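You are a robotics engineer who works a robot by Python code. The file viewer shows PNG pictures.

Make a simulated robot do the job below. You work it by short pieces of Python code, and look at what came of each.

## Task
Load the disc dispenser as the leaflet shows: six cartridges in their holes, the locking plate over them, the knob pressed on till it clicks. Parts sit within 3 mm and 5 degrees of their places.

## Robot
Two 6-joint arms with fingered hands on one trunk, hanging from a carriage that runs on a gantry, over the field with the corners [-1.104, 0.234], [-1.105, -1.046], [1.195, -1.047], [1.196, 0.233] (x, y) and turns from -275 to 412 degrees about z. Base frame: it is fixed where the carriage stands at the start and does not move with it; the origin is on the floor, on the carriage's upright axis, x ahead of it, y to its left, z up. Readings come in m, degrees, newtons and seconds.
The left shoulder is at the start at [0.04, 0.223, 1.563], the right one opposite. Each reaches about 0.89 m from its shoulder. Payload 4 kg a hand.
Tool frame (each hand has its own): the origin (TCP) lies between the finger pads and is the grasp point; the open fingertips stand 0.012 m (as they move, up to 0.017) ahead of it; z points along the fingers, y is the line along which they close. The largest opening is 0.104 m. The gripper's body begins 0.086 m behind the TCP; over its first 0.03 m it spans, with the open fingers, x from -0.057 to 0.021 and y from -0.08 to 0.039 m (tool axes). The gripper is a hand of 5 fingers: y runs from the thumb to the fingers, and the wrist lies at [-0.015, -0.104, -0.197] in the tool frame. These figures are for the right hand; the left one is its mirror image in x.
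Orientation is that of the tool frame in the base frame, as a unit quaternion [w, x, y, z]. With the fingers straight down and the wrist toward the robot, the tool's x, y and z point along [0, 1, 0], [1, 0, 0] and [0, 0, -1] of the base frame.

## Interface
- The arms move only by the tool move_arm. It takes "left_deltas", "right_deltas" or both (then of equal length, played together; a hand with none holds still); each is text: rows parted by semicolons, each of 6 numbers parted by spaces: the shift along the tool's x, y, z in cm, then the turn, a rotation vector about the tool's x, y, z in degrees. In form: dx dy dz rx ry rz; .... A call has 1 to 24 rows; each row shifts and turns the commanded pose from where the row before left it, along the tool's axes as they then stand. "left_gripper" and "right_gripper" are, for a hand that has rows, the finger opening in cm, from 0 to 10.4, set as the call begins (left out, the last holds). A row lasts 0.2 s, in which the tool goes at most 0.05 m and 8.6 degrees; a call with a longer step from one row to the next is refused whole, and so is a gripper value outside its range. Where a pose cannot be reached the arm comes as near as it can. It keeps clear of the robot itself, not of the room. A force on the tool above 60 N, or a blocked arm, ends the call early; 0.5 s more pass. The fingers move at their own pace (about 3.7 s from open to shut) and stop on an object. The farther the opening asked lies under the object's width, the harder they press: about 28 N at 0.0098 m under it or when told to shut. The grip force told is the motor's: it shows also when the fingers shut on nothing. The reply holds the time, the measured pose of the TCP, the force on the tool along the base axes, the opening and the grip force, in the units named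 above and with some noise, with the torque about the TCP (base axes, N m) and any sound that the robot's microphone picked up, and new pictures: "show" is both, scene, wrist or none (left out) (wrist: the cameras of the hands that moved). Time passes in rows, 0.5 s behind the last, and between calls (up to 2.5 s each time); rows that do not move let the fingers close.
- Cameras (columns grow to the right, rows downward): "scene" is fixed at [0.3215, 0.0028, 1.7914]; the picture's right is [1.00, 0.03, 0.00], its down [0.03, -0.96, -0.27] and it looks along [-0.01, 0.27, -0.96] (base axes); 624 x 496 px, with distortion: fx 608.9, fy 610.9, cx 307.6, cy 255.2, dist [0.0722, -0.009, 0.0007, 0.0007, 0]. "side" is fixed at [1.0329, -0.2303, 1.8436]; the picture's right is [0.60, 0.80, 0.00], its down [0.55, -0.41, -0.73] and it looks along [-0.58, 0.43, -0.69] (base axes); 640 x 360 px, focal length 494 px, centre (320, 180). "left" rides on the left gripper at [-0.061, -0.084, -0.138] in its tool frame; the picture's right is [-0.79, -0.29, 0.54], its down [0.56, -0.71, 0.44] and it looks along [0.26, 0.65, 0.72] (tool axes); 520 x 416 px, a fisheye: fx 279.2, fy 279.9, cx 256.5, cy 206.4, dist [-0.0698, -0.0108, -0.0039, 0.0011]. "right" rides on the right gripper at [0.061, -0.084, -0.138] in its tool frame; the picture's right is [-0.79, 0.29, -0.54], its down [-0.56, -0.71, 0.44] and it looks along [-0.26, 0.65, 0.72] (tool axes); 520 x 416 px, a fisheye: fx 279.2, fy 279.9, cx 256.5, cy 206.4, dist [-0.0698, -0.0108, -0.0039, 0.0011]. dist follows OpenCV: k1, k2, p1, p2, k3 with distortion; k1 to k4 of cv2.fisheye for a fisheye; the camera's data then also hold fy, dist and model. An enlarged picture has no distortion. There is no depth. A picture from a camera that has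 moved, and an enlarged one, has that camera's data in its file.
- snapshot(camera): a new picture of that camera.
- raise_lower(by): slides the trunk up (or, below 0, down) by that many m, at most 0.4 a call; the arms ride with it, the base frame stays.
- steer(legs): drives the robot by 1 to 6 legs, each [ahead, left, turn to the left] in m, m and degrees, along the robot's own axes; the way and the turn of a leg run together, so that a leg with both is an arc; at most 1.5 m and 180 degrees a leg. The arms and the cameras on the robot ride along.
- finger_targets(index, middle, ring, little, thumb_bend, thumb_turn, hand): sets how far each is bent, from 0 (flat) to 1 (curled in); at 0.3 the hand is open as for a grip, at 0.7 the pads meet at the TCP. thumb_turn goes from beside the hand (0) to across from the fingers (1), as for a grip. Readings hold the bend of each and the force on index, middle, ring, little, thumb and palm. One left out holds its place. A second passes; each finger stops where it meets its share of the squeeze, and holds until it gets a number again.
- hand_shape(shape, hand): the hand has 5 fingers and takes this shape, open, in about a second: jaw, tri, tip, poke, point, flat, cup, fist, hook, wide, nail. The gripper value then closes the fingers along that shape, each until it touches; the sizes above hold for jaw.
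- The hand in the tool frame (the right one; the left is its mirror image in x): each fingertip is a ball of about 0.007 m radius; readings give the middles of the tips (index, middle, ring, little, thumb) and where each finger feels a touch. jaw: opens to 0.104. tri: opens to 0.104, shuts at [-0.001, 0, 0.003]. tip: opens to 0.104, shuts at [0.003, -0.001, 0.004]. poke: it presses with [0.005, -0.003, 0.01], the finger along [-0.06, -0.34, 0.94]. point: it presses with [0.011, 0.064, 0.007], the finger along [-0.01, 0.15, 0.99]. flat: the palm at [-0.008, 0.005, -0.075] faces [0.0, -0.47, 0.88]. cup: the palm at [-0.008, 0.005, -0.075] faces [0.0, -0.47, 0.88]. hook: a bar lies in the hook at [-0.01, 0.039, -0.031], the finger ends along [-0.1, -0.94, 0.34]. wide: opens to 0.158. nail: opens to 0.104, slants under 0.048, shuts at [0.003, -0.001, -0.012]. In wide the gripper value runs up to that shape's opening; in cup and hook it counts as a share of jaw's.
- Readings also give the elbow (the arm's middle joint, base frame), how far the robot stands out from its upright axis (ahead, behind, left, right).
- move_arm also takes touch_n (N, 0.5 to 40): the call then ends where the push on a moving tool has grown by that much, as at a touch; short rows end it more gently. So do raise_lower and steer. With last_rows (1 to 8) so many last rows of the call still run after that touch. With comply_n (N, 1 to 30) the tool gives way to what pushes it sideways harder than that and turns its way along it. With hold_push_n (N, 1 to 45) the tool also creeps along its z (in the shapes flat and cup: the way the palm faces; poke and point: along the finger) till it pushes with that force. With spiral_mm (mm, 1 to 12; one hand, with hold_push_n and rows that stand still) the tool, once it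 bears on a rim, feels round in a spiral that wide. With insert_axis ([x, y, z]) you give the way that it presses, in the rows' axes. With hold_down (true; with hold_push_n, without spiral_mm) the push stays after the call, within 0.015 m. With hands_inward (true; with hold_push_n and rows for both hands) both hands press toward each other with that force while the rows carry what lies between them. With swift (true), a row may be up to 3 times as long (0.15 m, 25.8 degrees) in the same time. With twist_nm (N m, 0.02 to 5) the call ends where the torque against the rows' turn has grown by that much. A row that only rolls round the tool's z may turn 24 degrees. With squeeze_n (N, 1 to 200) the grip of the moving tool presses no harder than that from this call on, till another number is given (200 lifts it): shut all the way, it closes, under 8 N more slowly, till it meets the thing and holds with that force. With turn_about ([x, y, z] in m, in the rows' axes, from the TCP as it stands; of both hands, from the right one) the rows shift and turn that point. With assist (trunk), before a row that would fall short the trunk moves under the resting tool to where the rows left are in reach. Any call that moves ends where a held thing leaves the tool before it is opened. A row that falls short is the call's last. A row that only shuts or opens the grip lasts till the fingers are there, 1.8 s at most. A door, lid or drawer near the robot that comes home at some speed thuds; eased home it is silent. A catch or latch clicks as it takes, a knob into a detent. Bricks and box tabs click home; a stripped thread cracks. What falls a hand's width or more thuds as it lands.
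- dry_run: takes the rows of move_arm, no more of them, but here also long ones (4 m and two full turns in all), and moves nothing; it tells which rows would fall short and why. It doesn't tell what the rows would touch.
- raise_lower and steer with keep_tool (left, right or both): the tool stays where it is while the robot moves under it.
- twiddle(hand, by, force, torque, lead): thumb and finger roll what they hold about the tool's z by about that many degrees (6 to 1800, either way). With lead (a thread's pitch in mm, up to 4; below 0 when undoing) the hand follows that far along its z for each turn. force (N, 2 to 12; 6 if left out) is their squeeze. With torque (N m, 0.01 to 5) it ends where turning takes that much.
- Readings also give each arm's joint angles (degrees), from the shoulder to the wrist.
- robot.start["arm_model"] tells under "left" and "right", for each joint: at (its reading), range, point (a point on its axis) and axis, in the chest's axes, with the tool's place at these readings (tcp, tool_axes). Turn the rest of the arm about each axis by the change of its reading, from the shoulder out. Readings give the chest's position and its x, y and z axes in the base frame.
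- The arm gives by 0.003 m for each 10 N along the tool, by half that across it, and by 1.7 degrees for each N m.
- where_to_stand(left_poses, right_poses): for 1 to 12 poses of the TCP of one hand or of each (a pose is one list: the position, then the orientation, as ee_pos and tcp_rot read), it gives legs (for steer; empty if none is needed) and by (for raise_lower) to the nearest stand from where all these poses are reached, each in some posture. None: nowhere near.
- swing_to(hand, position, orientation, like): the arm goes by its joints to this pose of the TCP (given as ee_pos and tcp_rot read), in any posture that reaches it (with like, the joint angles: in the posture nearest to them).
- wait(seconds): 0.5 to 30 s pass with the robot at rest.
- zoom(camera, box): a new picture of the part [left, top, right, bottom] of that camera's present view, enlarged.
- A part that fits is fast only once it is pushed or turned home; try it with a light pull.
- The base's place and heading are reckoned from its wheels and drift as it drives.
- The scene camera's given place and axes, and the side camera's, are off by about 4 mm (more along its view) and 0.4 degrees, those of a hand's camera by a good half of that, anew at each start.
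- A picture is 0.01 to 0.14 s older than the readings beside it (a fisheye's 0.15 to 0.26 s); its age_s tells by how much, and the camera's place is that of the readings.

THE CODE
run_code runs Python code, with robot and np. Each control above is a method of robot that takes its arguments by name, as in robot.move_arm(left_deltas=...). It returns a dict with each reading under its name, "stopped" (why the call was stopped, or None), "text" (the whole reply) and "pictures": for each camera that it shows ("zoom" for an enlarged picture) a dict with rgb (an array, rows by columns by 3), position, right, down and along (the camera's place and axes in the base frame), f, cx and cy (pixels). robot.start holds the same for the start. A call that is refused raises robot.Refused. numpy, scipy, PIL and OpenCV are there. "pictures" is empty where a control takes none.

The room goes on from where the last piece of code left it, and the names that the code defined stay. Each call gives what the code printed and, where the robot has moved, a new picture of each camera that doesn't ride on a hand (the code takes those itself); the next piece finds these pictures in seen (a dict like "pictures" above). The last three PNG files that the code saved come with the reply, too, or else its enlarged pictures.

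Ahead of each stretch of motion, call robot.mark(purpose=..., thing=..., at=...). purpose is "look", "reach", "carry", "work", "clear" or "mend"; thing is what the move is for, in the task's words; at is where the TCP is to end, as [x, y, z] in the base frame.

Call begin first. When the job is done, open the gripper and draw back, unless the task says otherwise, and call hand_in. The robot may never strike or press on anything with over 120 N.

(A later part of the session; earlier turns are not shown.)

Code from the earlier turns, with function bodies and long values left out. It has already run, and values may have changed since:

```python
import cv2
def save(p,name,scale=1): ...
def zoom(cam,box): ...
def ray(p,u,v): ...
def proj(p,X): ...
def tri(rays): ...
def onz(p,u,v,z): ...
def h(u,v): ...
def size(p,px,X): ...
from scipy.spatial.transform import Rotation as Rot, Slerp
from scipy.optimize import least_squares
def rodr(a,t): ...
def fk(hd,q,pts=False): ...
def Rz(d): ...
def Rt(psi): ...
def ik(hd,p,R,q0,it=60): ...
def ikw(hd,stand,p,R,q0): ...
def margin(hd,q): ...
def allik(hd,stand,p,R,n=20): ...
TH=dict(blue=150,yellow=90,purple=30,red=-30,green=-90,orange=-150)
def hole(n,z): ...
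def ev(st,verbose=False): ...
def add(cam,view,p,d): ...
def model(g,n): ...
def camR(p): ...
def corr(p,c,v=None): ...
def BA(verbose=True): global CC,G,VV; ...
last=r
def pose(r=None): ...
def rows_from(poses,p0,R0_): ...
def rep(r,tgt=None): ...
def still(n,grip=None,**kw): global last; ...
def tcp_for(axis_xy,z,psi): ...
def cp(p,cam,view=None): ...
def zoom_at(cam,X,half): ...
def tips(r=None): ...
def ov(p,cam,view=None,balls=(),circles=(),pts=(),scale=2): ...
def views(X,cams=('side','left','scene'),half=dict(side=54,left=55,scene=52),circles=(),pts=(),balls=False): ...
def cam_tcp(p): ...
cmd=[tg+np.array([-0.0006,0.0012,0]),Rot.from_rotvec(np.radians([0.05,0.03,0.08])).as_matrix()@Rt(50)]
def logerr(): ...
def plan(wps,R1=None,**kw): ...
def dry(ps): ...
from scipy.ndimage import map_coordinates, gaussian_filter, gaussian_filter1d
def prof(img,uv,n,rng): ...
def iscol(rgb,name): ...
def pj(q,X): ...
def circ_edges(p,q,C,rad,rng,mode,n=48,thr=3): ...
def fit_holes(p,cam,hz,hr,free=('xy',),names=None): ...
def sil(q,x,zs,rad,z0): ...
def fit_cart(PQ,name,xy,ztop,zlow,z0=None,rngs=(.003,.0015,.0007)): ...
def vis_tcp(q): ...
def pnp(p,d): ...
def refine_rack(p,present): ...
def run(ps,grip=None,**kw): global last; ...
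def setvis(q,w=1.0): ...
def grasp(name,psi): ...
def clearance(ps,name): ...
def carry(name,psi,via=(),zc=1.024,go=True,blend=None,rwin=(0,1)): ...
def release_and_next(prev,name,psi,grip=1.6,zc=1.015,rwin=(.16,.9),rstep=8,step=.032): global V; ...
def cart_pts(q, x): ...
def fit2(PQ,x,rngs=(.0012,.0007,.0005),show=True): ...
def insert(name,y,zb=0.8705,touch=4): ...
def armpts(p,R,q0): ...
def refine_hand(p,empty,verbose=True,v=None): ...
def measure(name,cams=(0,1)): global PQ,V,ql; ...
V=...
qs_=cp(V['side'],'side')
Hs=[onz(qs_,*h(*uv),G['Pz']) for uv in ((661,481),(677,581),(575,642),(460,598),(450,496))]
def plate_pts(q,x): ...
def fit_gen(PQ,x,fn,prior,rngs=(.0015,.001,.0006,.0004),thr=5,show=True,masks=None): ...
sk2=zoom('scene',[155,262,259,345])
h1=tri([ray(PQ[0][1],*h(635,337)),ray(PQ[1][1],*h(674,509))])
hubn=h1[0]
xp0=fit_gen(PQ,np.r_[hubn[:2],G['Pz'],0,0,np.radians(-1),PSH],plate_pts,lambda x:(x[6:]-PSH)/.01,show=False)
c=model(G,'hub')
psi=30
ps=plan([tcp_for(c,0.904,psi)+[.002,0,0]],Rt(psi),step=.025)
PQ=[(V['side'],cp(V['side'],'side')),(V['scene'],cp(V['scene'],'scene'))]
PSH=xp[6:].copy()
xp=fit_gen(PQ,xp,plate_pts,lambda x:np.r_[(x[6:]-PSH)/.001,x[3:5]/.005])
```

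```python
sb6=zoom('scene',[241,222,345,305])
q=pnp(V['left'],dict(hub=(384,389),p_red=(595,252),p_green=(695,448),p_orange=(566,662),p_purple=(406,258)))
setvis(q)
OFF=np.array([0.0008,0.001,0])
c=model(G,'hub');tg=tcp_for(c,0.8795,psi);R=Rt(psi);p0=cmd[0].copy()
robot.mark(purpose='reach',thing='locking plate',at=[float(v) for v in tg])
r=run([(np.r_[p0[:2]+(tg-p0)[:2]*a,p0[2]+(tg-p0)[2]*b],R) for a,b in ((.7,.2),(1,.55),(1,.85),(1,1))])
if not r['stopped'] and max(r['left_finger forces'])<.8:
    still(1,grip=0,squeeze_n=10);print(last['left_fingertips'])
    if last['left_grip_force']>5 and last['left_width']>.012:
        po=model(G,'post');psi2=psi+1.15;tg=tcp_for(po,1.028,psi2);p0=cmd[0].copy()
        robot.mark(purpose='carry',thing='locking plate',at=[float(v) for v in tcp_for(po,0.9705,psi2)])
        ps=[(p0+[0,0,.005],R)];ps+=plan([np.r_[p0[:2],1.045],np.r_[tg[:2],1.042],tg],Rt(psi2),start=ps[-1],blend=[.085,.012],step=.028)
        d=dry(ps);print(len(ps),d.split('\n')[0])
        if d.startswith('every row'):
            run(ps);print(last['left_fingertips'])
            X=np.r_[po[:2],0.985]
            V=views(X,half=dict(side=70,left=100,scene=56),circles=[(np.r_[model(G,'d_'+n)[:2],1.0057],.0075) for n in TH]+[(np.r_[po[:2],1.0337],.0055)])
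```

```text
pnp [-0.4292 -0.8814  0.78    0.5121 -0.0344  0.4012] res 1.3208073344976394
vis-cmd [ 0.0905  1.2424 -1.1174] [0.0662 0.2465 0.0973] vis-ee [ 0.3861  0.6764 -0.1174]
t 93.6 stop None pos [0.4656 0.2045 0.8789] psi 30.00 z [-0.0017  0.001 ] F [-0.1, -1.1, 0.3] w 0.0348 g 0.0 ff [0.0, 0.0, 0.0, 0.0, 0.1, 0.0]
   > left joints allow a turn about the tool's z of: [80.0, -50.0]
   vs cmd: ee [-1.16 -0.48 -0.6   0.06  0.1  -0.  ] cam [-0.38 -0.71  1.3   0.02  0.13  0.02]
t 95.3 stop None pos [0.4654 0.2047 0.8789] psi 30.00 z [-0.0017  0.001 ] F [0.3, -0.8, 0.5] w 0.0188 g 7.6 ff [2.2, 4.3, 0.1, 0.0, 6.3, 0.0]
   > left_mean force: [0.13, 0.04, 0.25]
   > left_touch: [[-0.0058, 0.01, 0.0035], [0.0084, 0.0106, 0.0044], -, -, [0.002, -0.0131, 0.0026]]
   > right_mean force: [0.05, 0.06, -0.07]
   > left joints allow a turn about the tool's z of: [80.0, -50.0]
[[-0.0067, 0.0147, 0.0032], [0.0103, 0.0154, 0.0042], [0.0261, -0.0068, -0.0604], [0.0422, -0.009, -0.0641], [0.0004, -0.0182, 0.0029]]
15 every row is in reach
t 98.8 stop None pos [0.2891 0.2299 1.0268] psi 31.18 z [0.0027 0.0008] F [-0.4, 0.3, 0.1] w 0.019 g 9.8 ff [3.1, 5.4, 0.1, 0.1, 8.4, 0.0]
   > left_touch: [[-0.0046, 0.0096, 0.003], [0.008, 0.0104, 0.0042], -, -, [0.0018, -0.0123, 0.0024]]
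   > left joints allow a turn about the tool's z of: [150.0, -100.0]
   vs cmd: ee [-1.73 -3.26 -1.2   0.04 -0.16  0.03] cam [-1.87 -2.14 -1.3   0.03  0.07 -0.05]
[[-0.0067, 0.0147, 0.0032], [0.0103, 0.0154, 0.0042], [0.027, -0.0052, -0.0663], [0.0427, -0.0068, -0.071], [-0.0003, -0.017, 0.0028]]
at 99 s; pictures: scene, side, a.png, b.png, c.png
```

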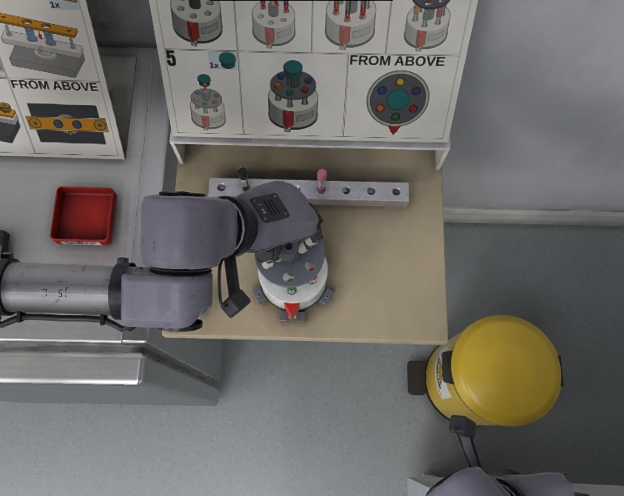

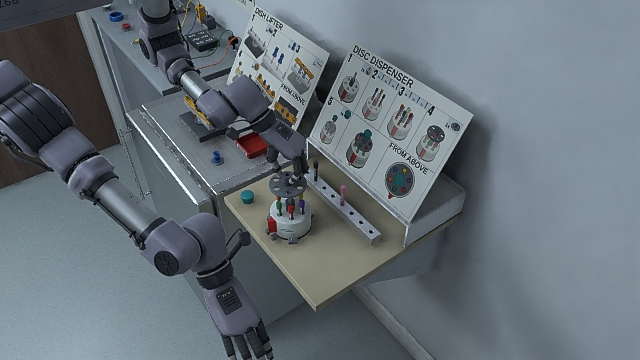

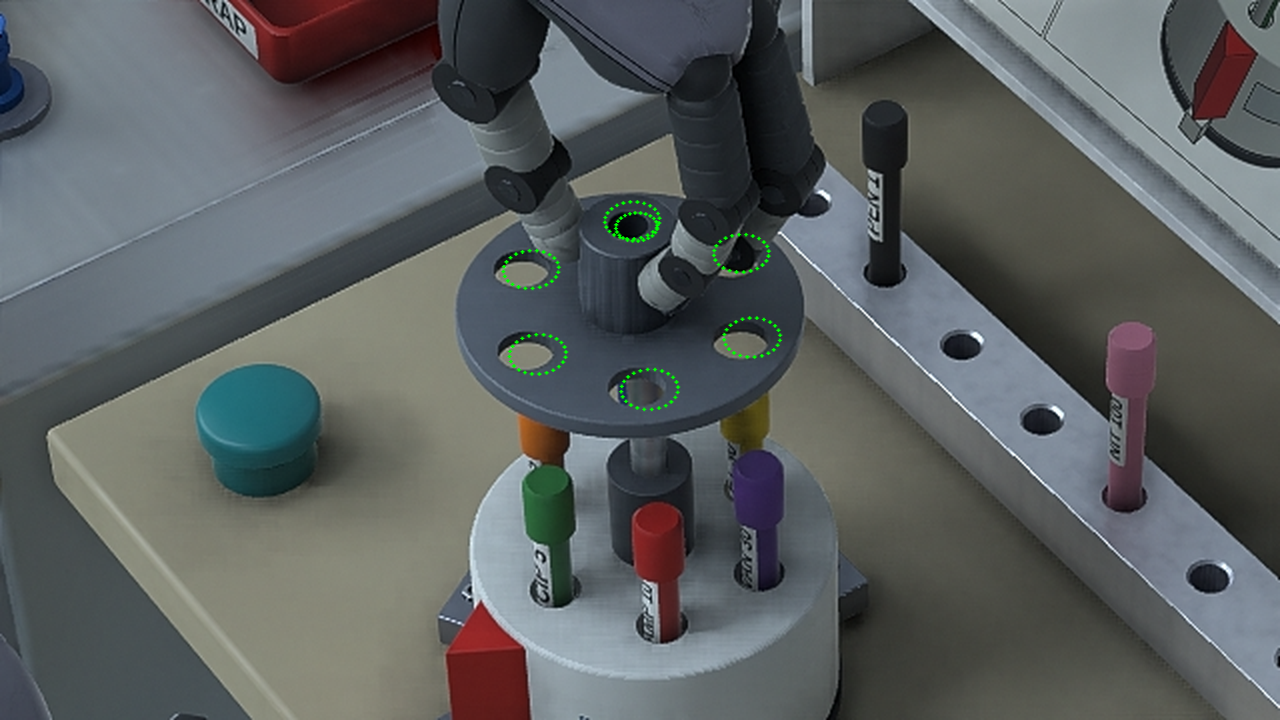

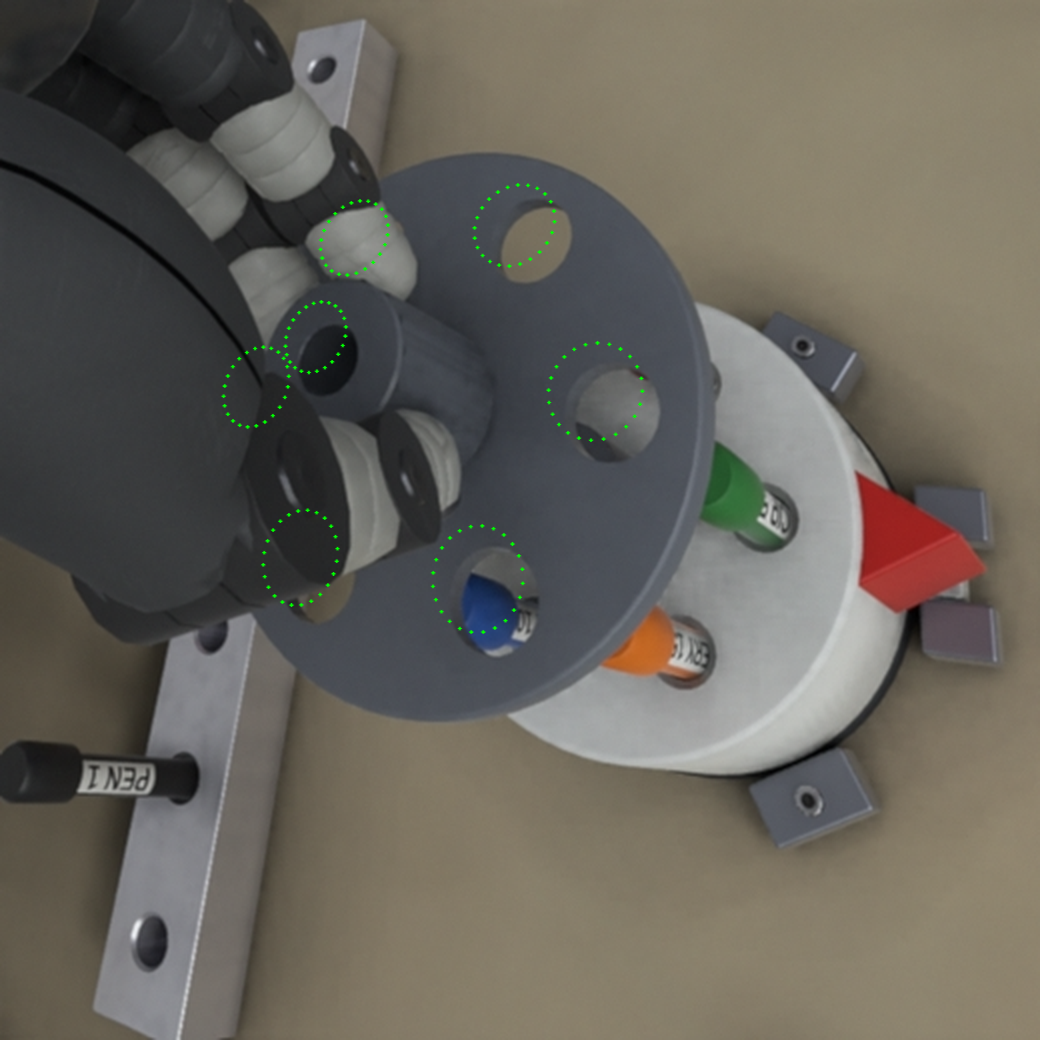

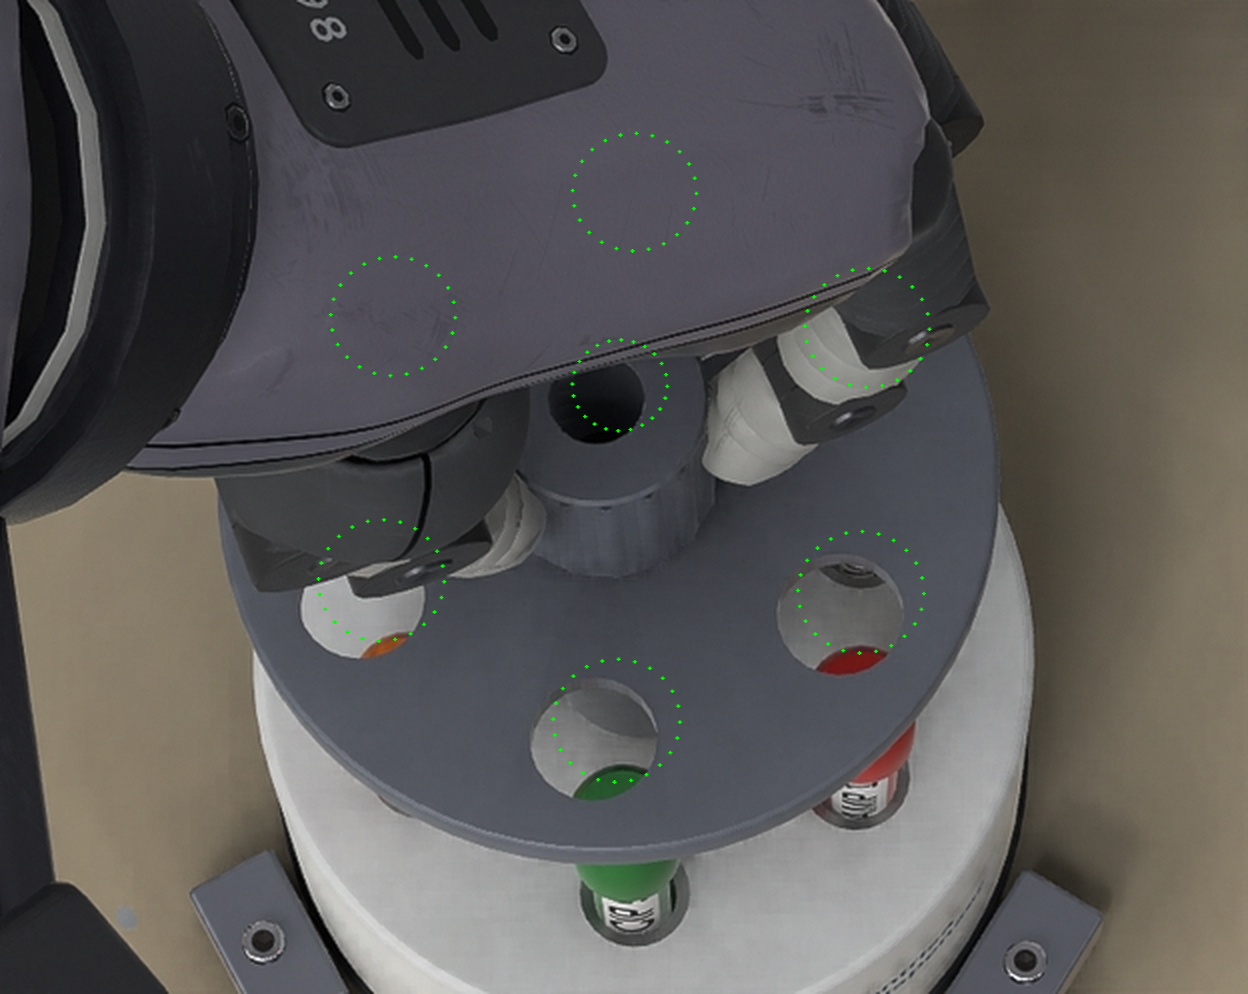

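```python
Vs=zoom_at('side',np.r_[po[:2],0.99],54)
qs_,qc_=cp(V['side'],'side'),cp(V['scene'],'scene')
hh=tri([ray(qs_,*h(628,225)),ray(qc_,*h(596,398))]);hg=tri([ray(qs_,*h(527,353)),ray(qc_,*h(594,740))]);hr=tri([ray(qs_,*h(637,388)),ray(qc_,*h(840,614))]);print(hh,hg,hr)
PQ=[(Vs,cp(Vs,'side')),(V['scene'],qc_)]
c0=(hg[0]+[0,.033,0]+hr[0]+[-.02858,.0165,0])/2
xq=fit_gen(PQ,np.r_[c0,0,0,0,PSH],plate_pts,lambda x:np.tile((x[6:]-PSH)/.001,6),rngs=(.001,.0007,.0005,.0004),thr=3)
print('off',(xq[:2]-po[:2])*1000)
# hand camera alone: tilt and yaw
qL=cp(V['left'],'left')
uv=np.array([h(329,359),h(530,242),h(613,412),h(494,602)]);Xm=np.array([[0,0,.0279],[.02858,-.0165,0],[0,-.033,0],[-.02858,-.0165,0]])
so=least_squares(lambda t:(pj(qL,Xm+t)-uv).ravel(),xq[:3],x_scale=.001)
xl=fit_gen([(V['left'],qL)],np.r_[so.x,0,0,0,PSH],plate_pts,lambda x:np.tile((x[6:]-PSH)/.0003,10),rngs=(.001,.0007,.0005,.0004),thr=2,show=False)
# cap places from the last free scene view
qq=cp(sb6,'scene')
for n in TH:
    c=np.r_[model(G,'d_'+n)[:2],.957];X,uv,N=circ_edges(sb6,qq,c,.0057,2.5,'any',thr=2)
    so=least_squares(lambda t:((pj(qq,c+(X-c)*t[2]+[t[0]/1000,t[1]/1000,0])-uv)*N).sum(1),[0,0,1],loss='cauchy',f_scale=.3);print(n,so.x,len(X))
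save(ov(sb6,'scene',circles=[(np.r_[model(G,'d_'+n)[:2],.957],.0057) for n in TH]+[(po,.0035)]),'c.png')
```

```text
(array([0.2887, 0.2332, 1.0327]), [0.0002418859247343833, 0.00024188592473420846]) (array([0.2888, 0.1993, 1.0051]), [0.0003117601919033357, 0.000311760191903417]) (array([0.3175, 0.2153, 1.0056]), [0.00022431974485369996, 0.0002243197448538504])
pos [0.2893 0.2321 1.005 ] rot [-2.0315 -1.1689 -1.0969] shape [ 7.5017  5.474  46.8075 27.903 ] n [244, 160] med 0.115 sd [0.0334 0.0355 0.049 ] [0.0743 0.0603 0.0726]
off [-1.9756 -2.2934]
pos [0.2888 0.2317 1.004 ] rot [-1.9001 -1.1101 -0.9406] shape [ 7.4783  5.4591 46.68   27.9174] n [205] med 0.080 sd [0.0336 0.0652 0.0995] [0.0981 0.074  0.061 ]
blue [ 0.0115 -0.0208  1.0768] 38
yellow [-0.19   -0.0554  1.0489] 31
purple [0.262  0.1591 1.0125] 28
red [0.1243 0.1274 1.0538] 27
green [-0.4561  0.0268  1.0092] 25
orange [0.2628 0.0698 1.014 ] 30
at 99 s; pictures: a.png, b.png, c.png
```

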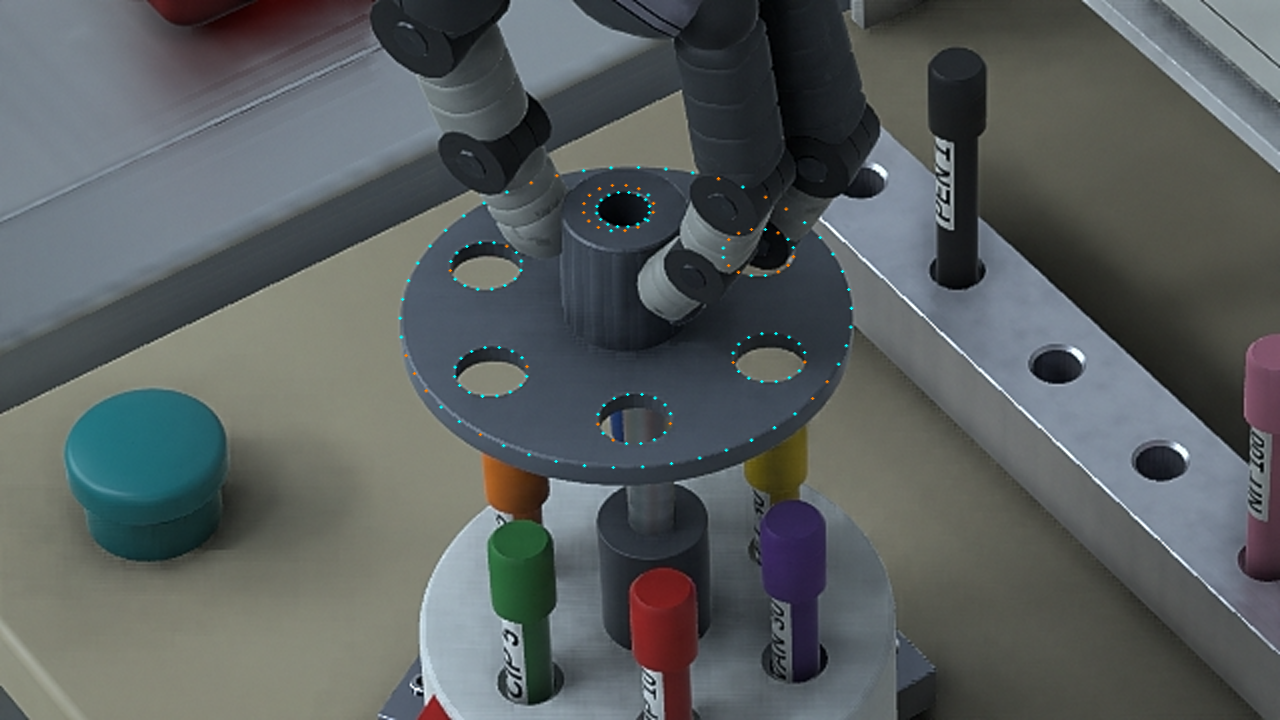

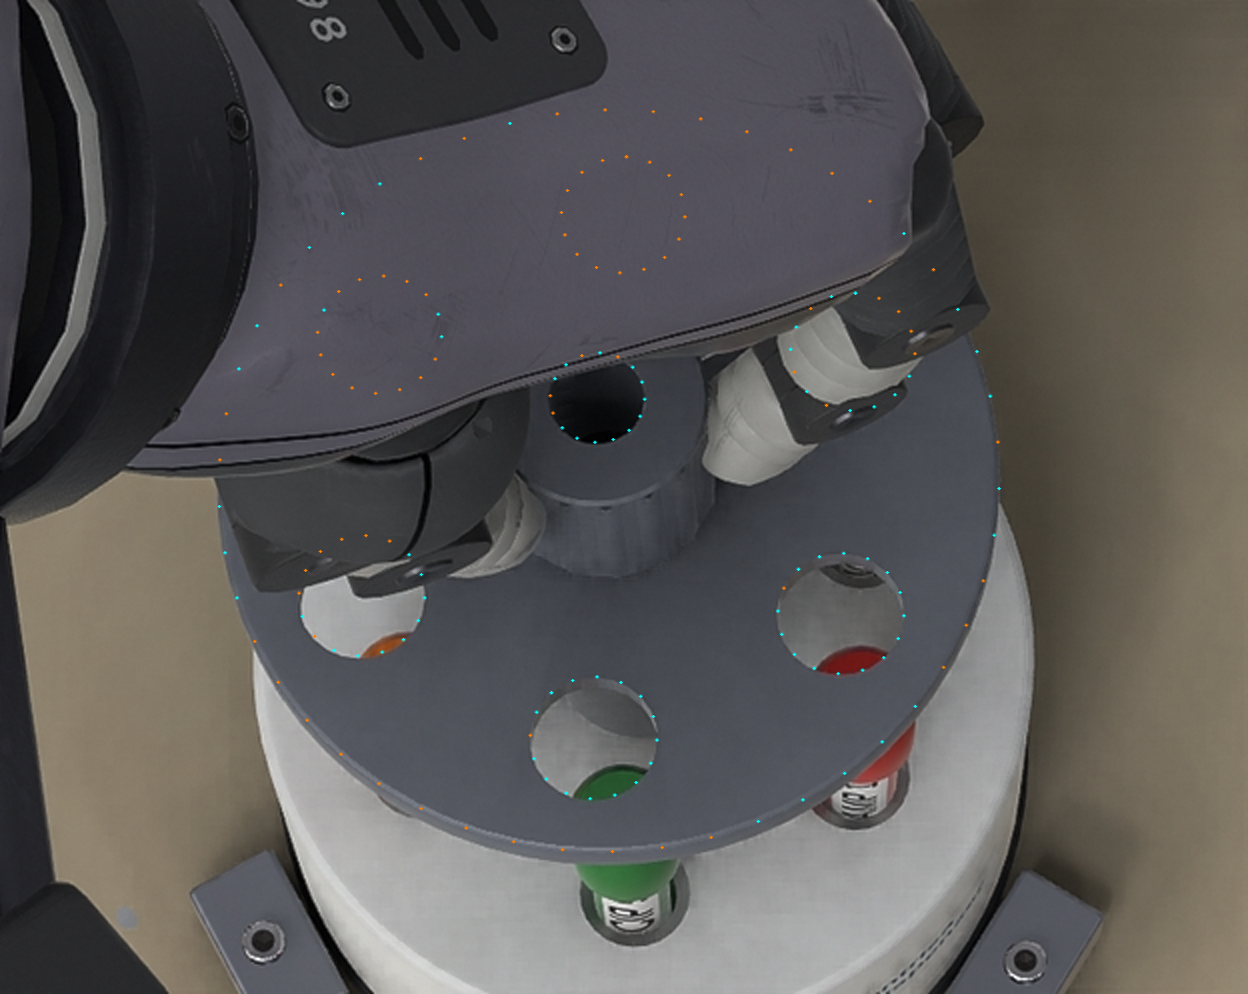

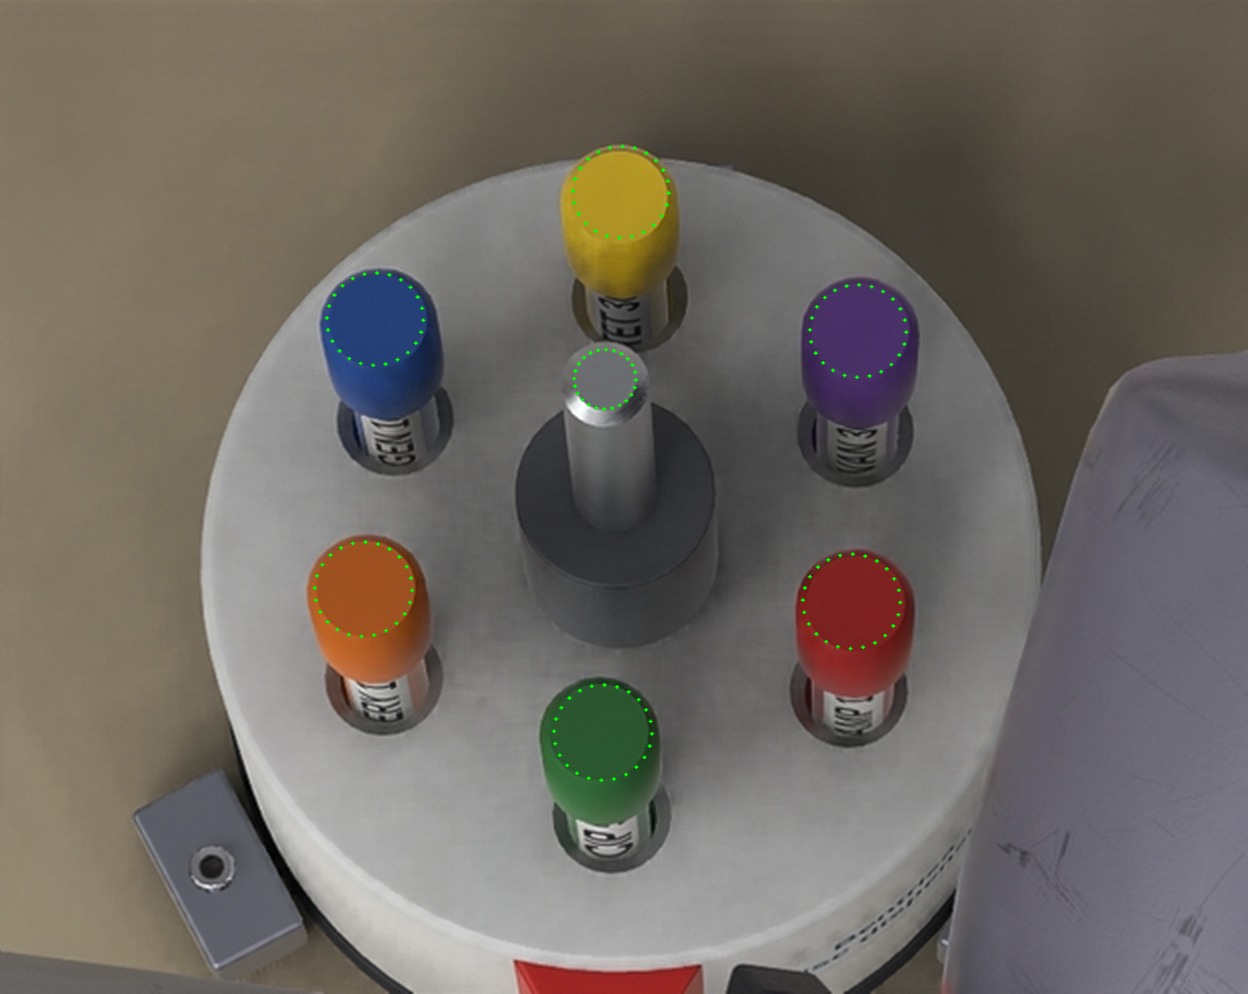

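```python
def align_rows(xq,zs,nrow=1.7,yaw=0.0):
    p0,Ra=cmd[0].copy(),cmd[1].copy();c=xq[:3]
    Rp=Rot.from_rotvec([xq[3],xq[4],0]).as_matrix()@Rz(np.degrees(xq[5]));rv=Rot.from_matrix(Rz(yaw)@Rp.T).as_rotvec();ps=[]
    for i,z in enumerate(zs):
        t=min(1,(i+1)/nrow);dR=Rot.from_rotvec(rv*t).as_matrix();ps.append((np.r_[c[:2]+(po-c)[:2]*t,z]+dR@(p0-c),dR@Ra))
    return ps
xq[3:6]=np.radians([-2.05,-1.18,-1.0])
ps=align_rows(xq,[1.004,1.001,.998,.995,.992,.988,.983,.978,.973,.969,.966],yaw=-.1)
robot.mark(purpose='carry',thing='locking plate',at=[float(v) for v in ps[-1][0]-[0,0,.0175]])
run(ps,touch_n=4);print(last['left_fingertips'],last['left_torque'])
def look_plate(z):
    global PQ,V
    X=np.r_[po[:2],z];V=dict(side=zoom_at('side',X,54),scene=zoom_at('scene',X,52),left=zoom_at('left',X,95))
    PQ=[(V['side'],cp(V['side'],'side')),(V['scene'],cp(V['scene'],'scene'))]
    x=fit_gen(PQ,np.r_[X,0,0,0,PSH],plate_pts,lambda x:np.tile((x[6:]-PSH)/.001,6),rngs=(.002,.0012,.0007,.0005,.0004),thr=3)
    print('off',(x[:2]-po[:2])*1000);save(V['left'],'c.png',2);return x
xq2=look_plate(0.966+cmd[0][2]-ps[-1][0][2])
```

```text
t 101.5 stop None pos [0.2921 0.2327 0.9871] psi 31.95 z [-0.0243  0.0386] F [-1.2, -3.8, 0.2] w 0.019 g 10.5 ff [2.6, 5.1, 0.1, 0.0, 10.0, 0.0]
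   > left_touch: [[-0.0035, 0.009, 0.0028], [0.0075, 0.0102, 0.0036], -, -, [0.0022, -0.0127, 0.003]]
   > left joints allow a turn about the tool's z of: [160.0, -110.0]
   vs cmd: ee [-1.17 -1.96 -1.9   0.18  0.18 -0.1 ] cam [-0.89 -1.71 -1.59  0.22  0.23 -0.13]
[[-0.0071, 0.0139, 0.0025], [0.0103, 0.0154, 0.0042], [0.027, -0.0052, -0.0663], [0.0427, -0.0068, -0.071], [-0.0006, -0.0171, 0.0022]] [-0.05, -0.02, 0.0]
pos [0.2916 0.2349 0.9666] rot [ 0.1455  0.3471 -1.7386] shape [ 7.4545  5.4815 46.7088 27.8937] n [230, 134] med 0.095 sd [0.0369 0.028  0.0528] [0.0708 0.0592 0.0636]
off [0.2951 0.5528]
at 102 s; pictures: scene, side, a.png, b.png, c.png
```

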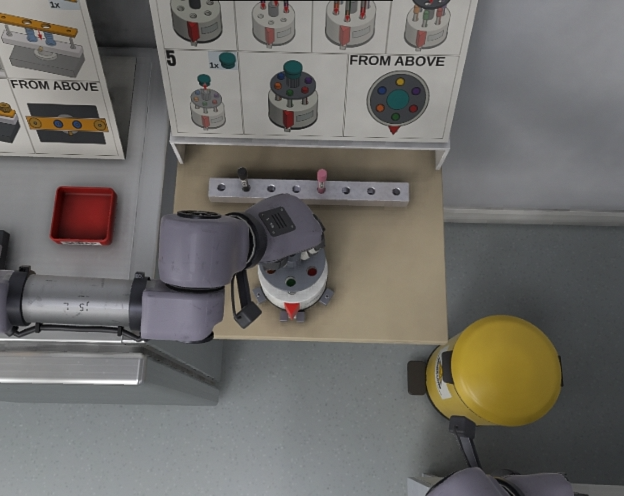

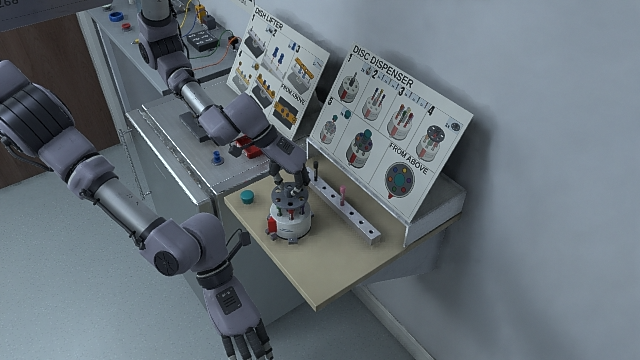

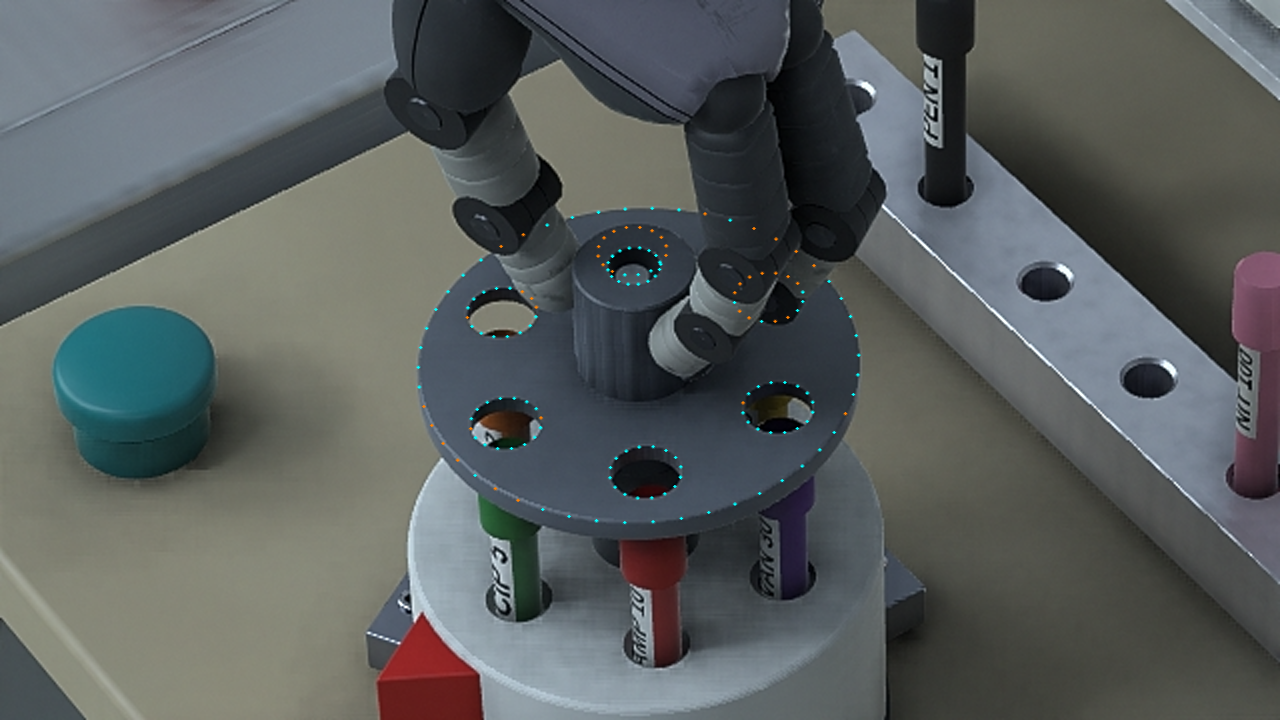

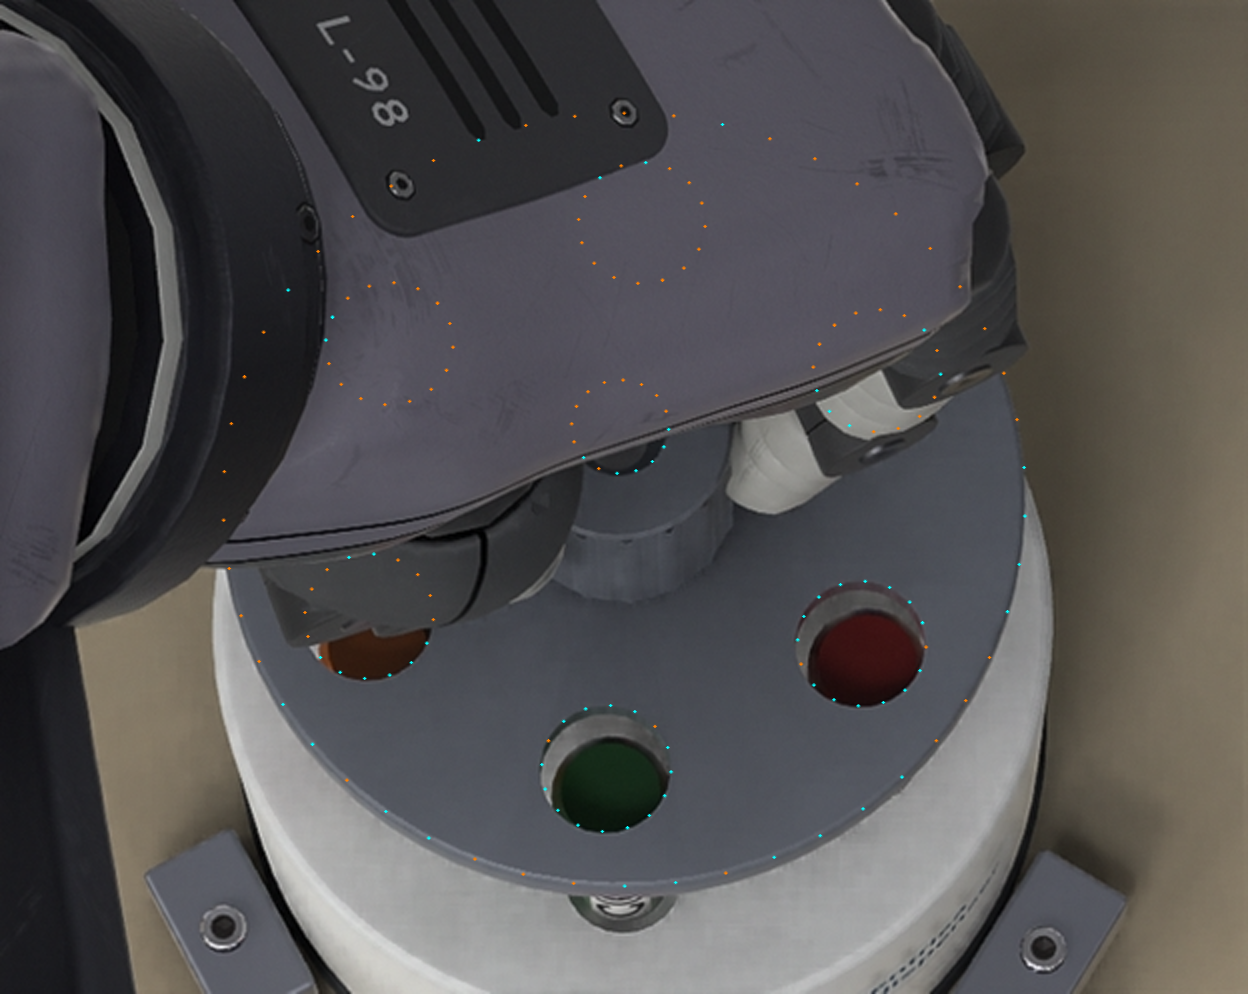

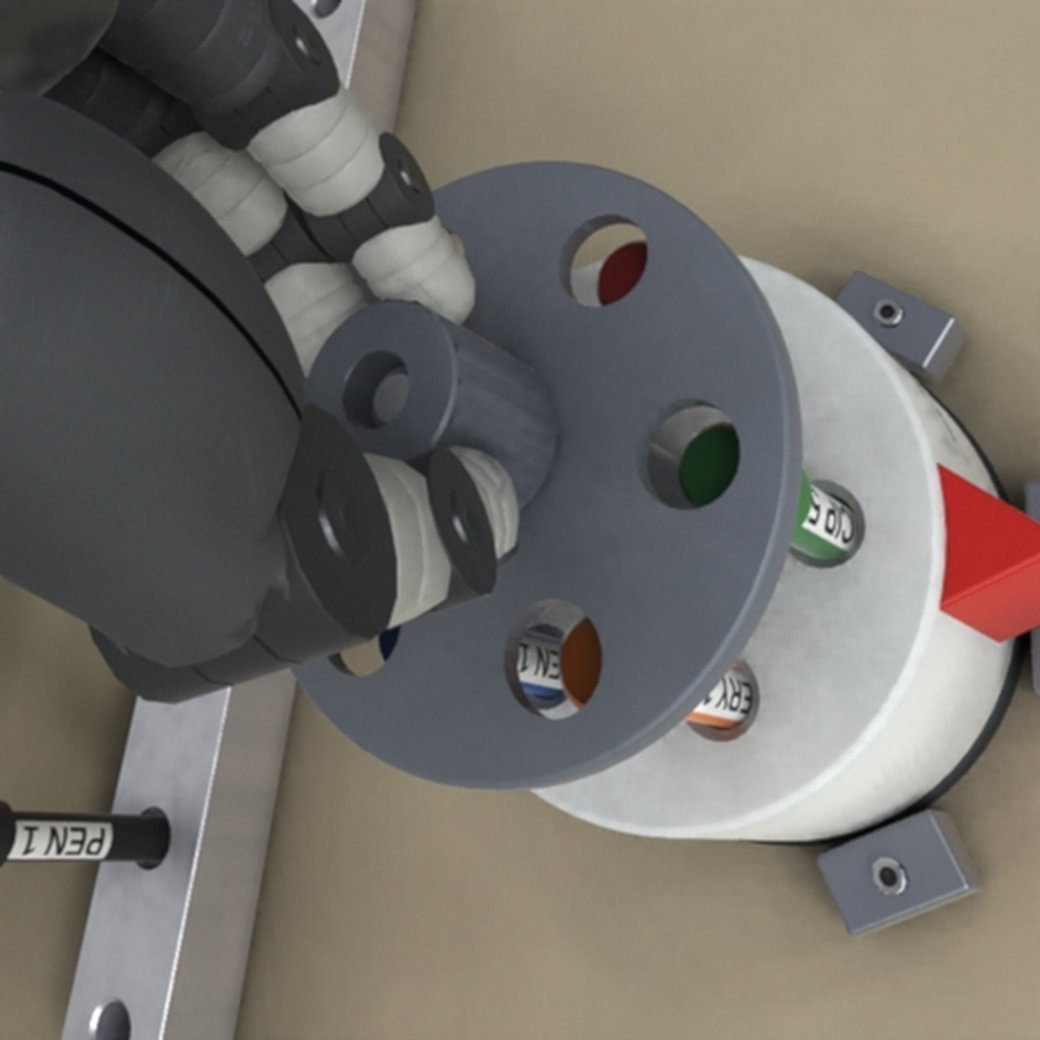

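```python
xq3=xq2.copy();xq3[:2]=po[:2]+[.0005,.0013];xq3[3:5]=0;xq3[5]=np.radians(-1.25)
ps=align_rows(xq3,[.9655,.9635,.962,.9605,.9585,.956,.953,.9505,.949,.9478])
robot.mark(purpose='carry',thing='locking plate',at=[float(v) for v in ps[-1][0]])
run(ps,touch_n=6);print(last['left_fingertips'],last['left_torque'])
xq4=look_plate(max(.9488,0.9478+cmd[0][2]-ps[-1][0][2]))
```

```text
t 104.0 stop None pos [0.2932 0.2326 0.9717] psi 33.13 z [-0.0239  0.0357] F [-0.2, 0.2, 2.0] w 0.0194 g 9.7 ff [2.4, 6.3, 0.0, 0.0, 9.1, 0.1]
   > left_touch: [[-0.006, 0.01, 0.0027], [0.0077, 0.0103, 0.0037], -, -, [0.0021, -0.0125, 0.0036]]
   > left joints allow a turn about the tool's z of: [170.0, -120.0]
   vs cmd: ee [ 0.41 -0.79  1.48  0.04  0.12 -0.17] cam [-0.83 -0.77  1.49  0.1   0.14 -0.27]
[[-0.0071, 0.0139, 0.0025], [0.0103, 0.0154, 0.0042], [0.027, -0.0052, -0.0663], [0.0427, -0.0068, -0.071], [-0.0001, -0.0176, 0.0016]] [0.0, 0.01, 0.0]
pos [0.2919 0.2348 0.9496] rot [0.4436 0.1782 0.5229] shape [ 7.5792  5.5732 46.6691 27.9302] n [202, 131] med 0.109 sd [0.0369 0.0354 0.0605] [0.0879 0.0737 0.0676]
off [0.593  0.4232]
at 104 s; pictures: scene, side, a.png, b.png, c.png
```

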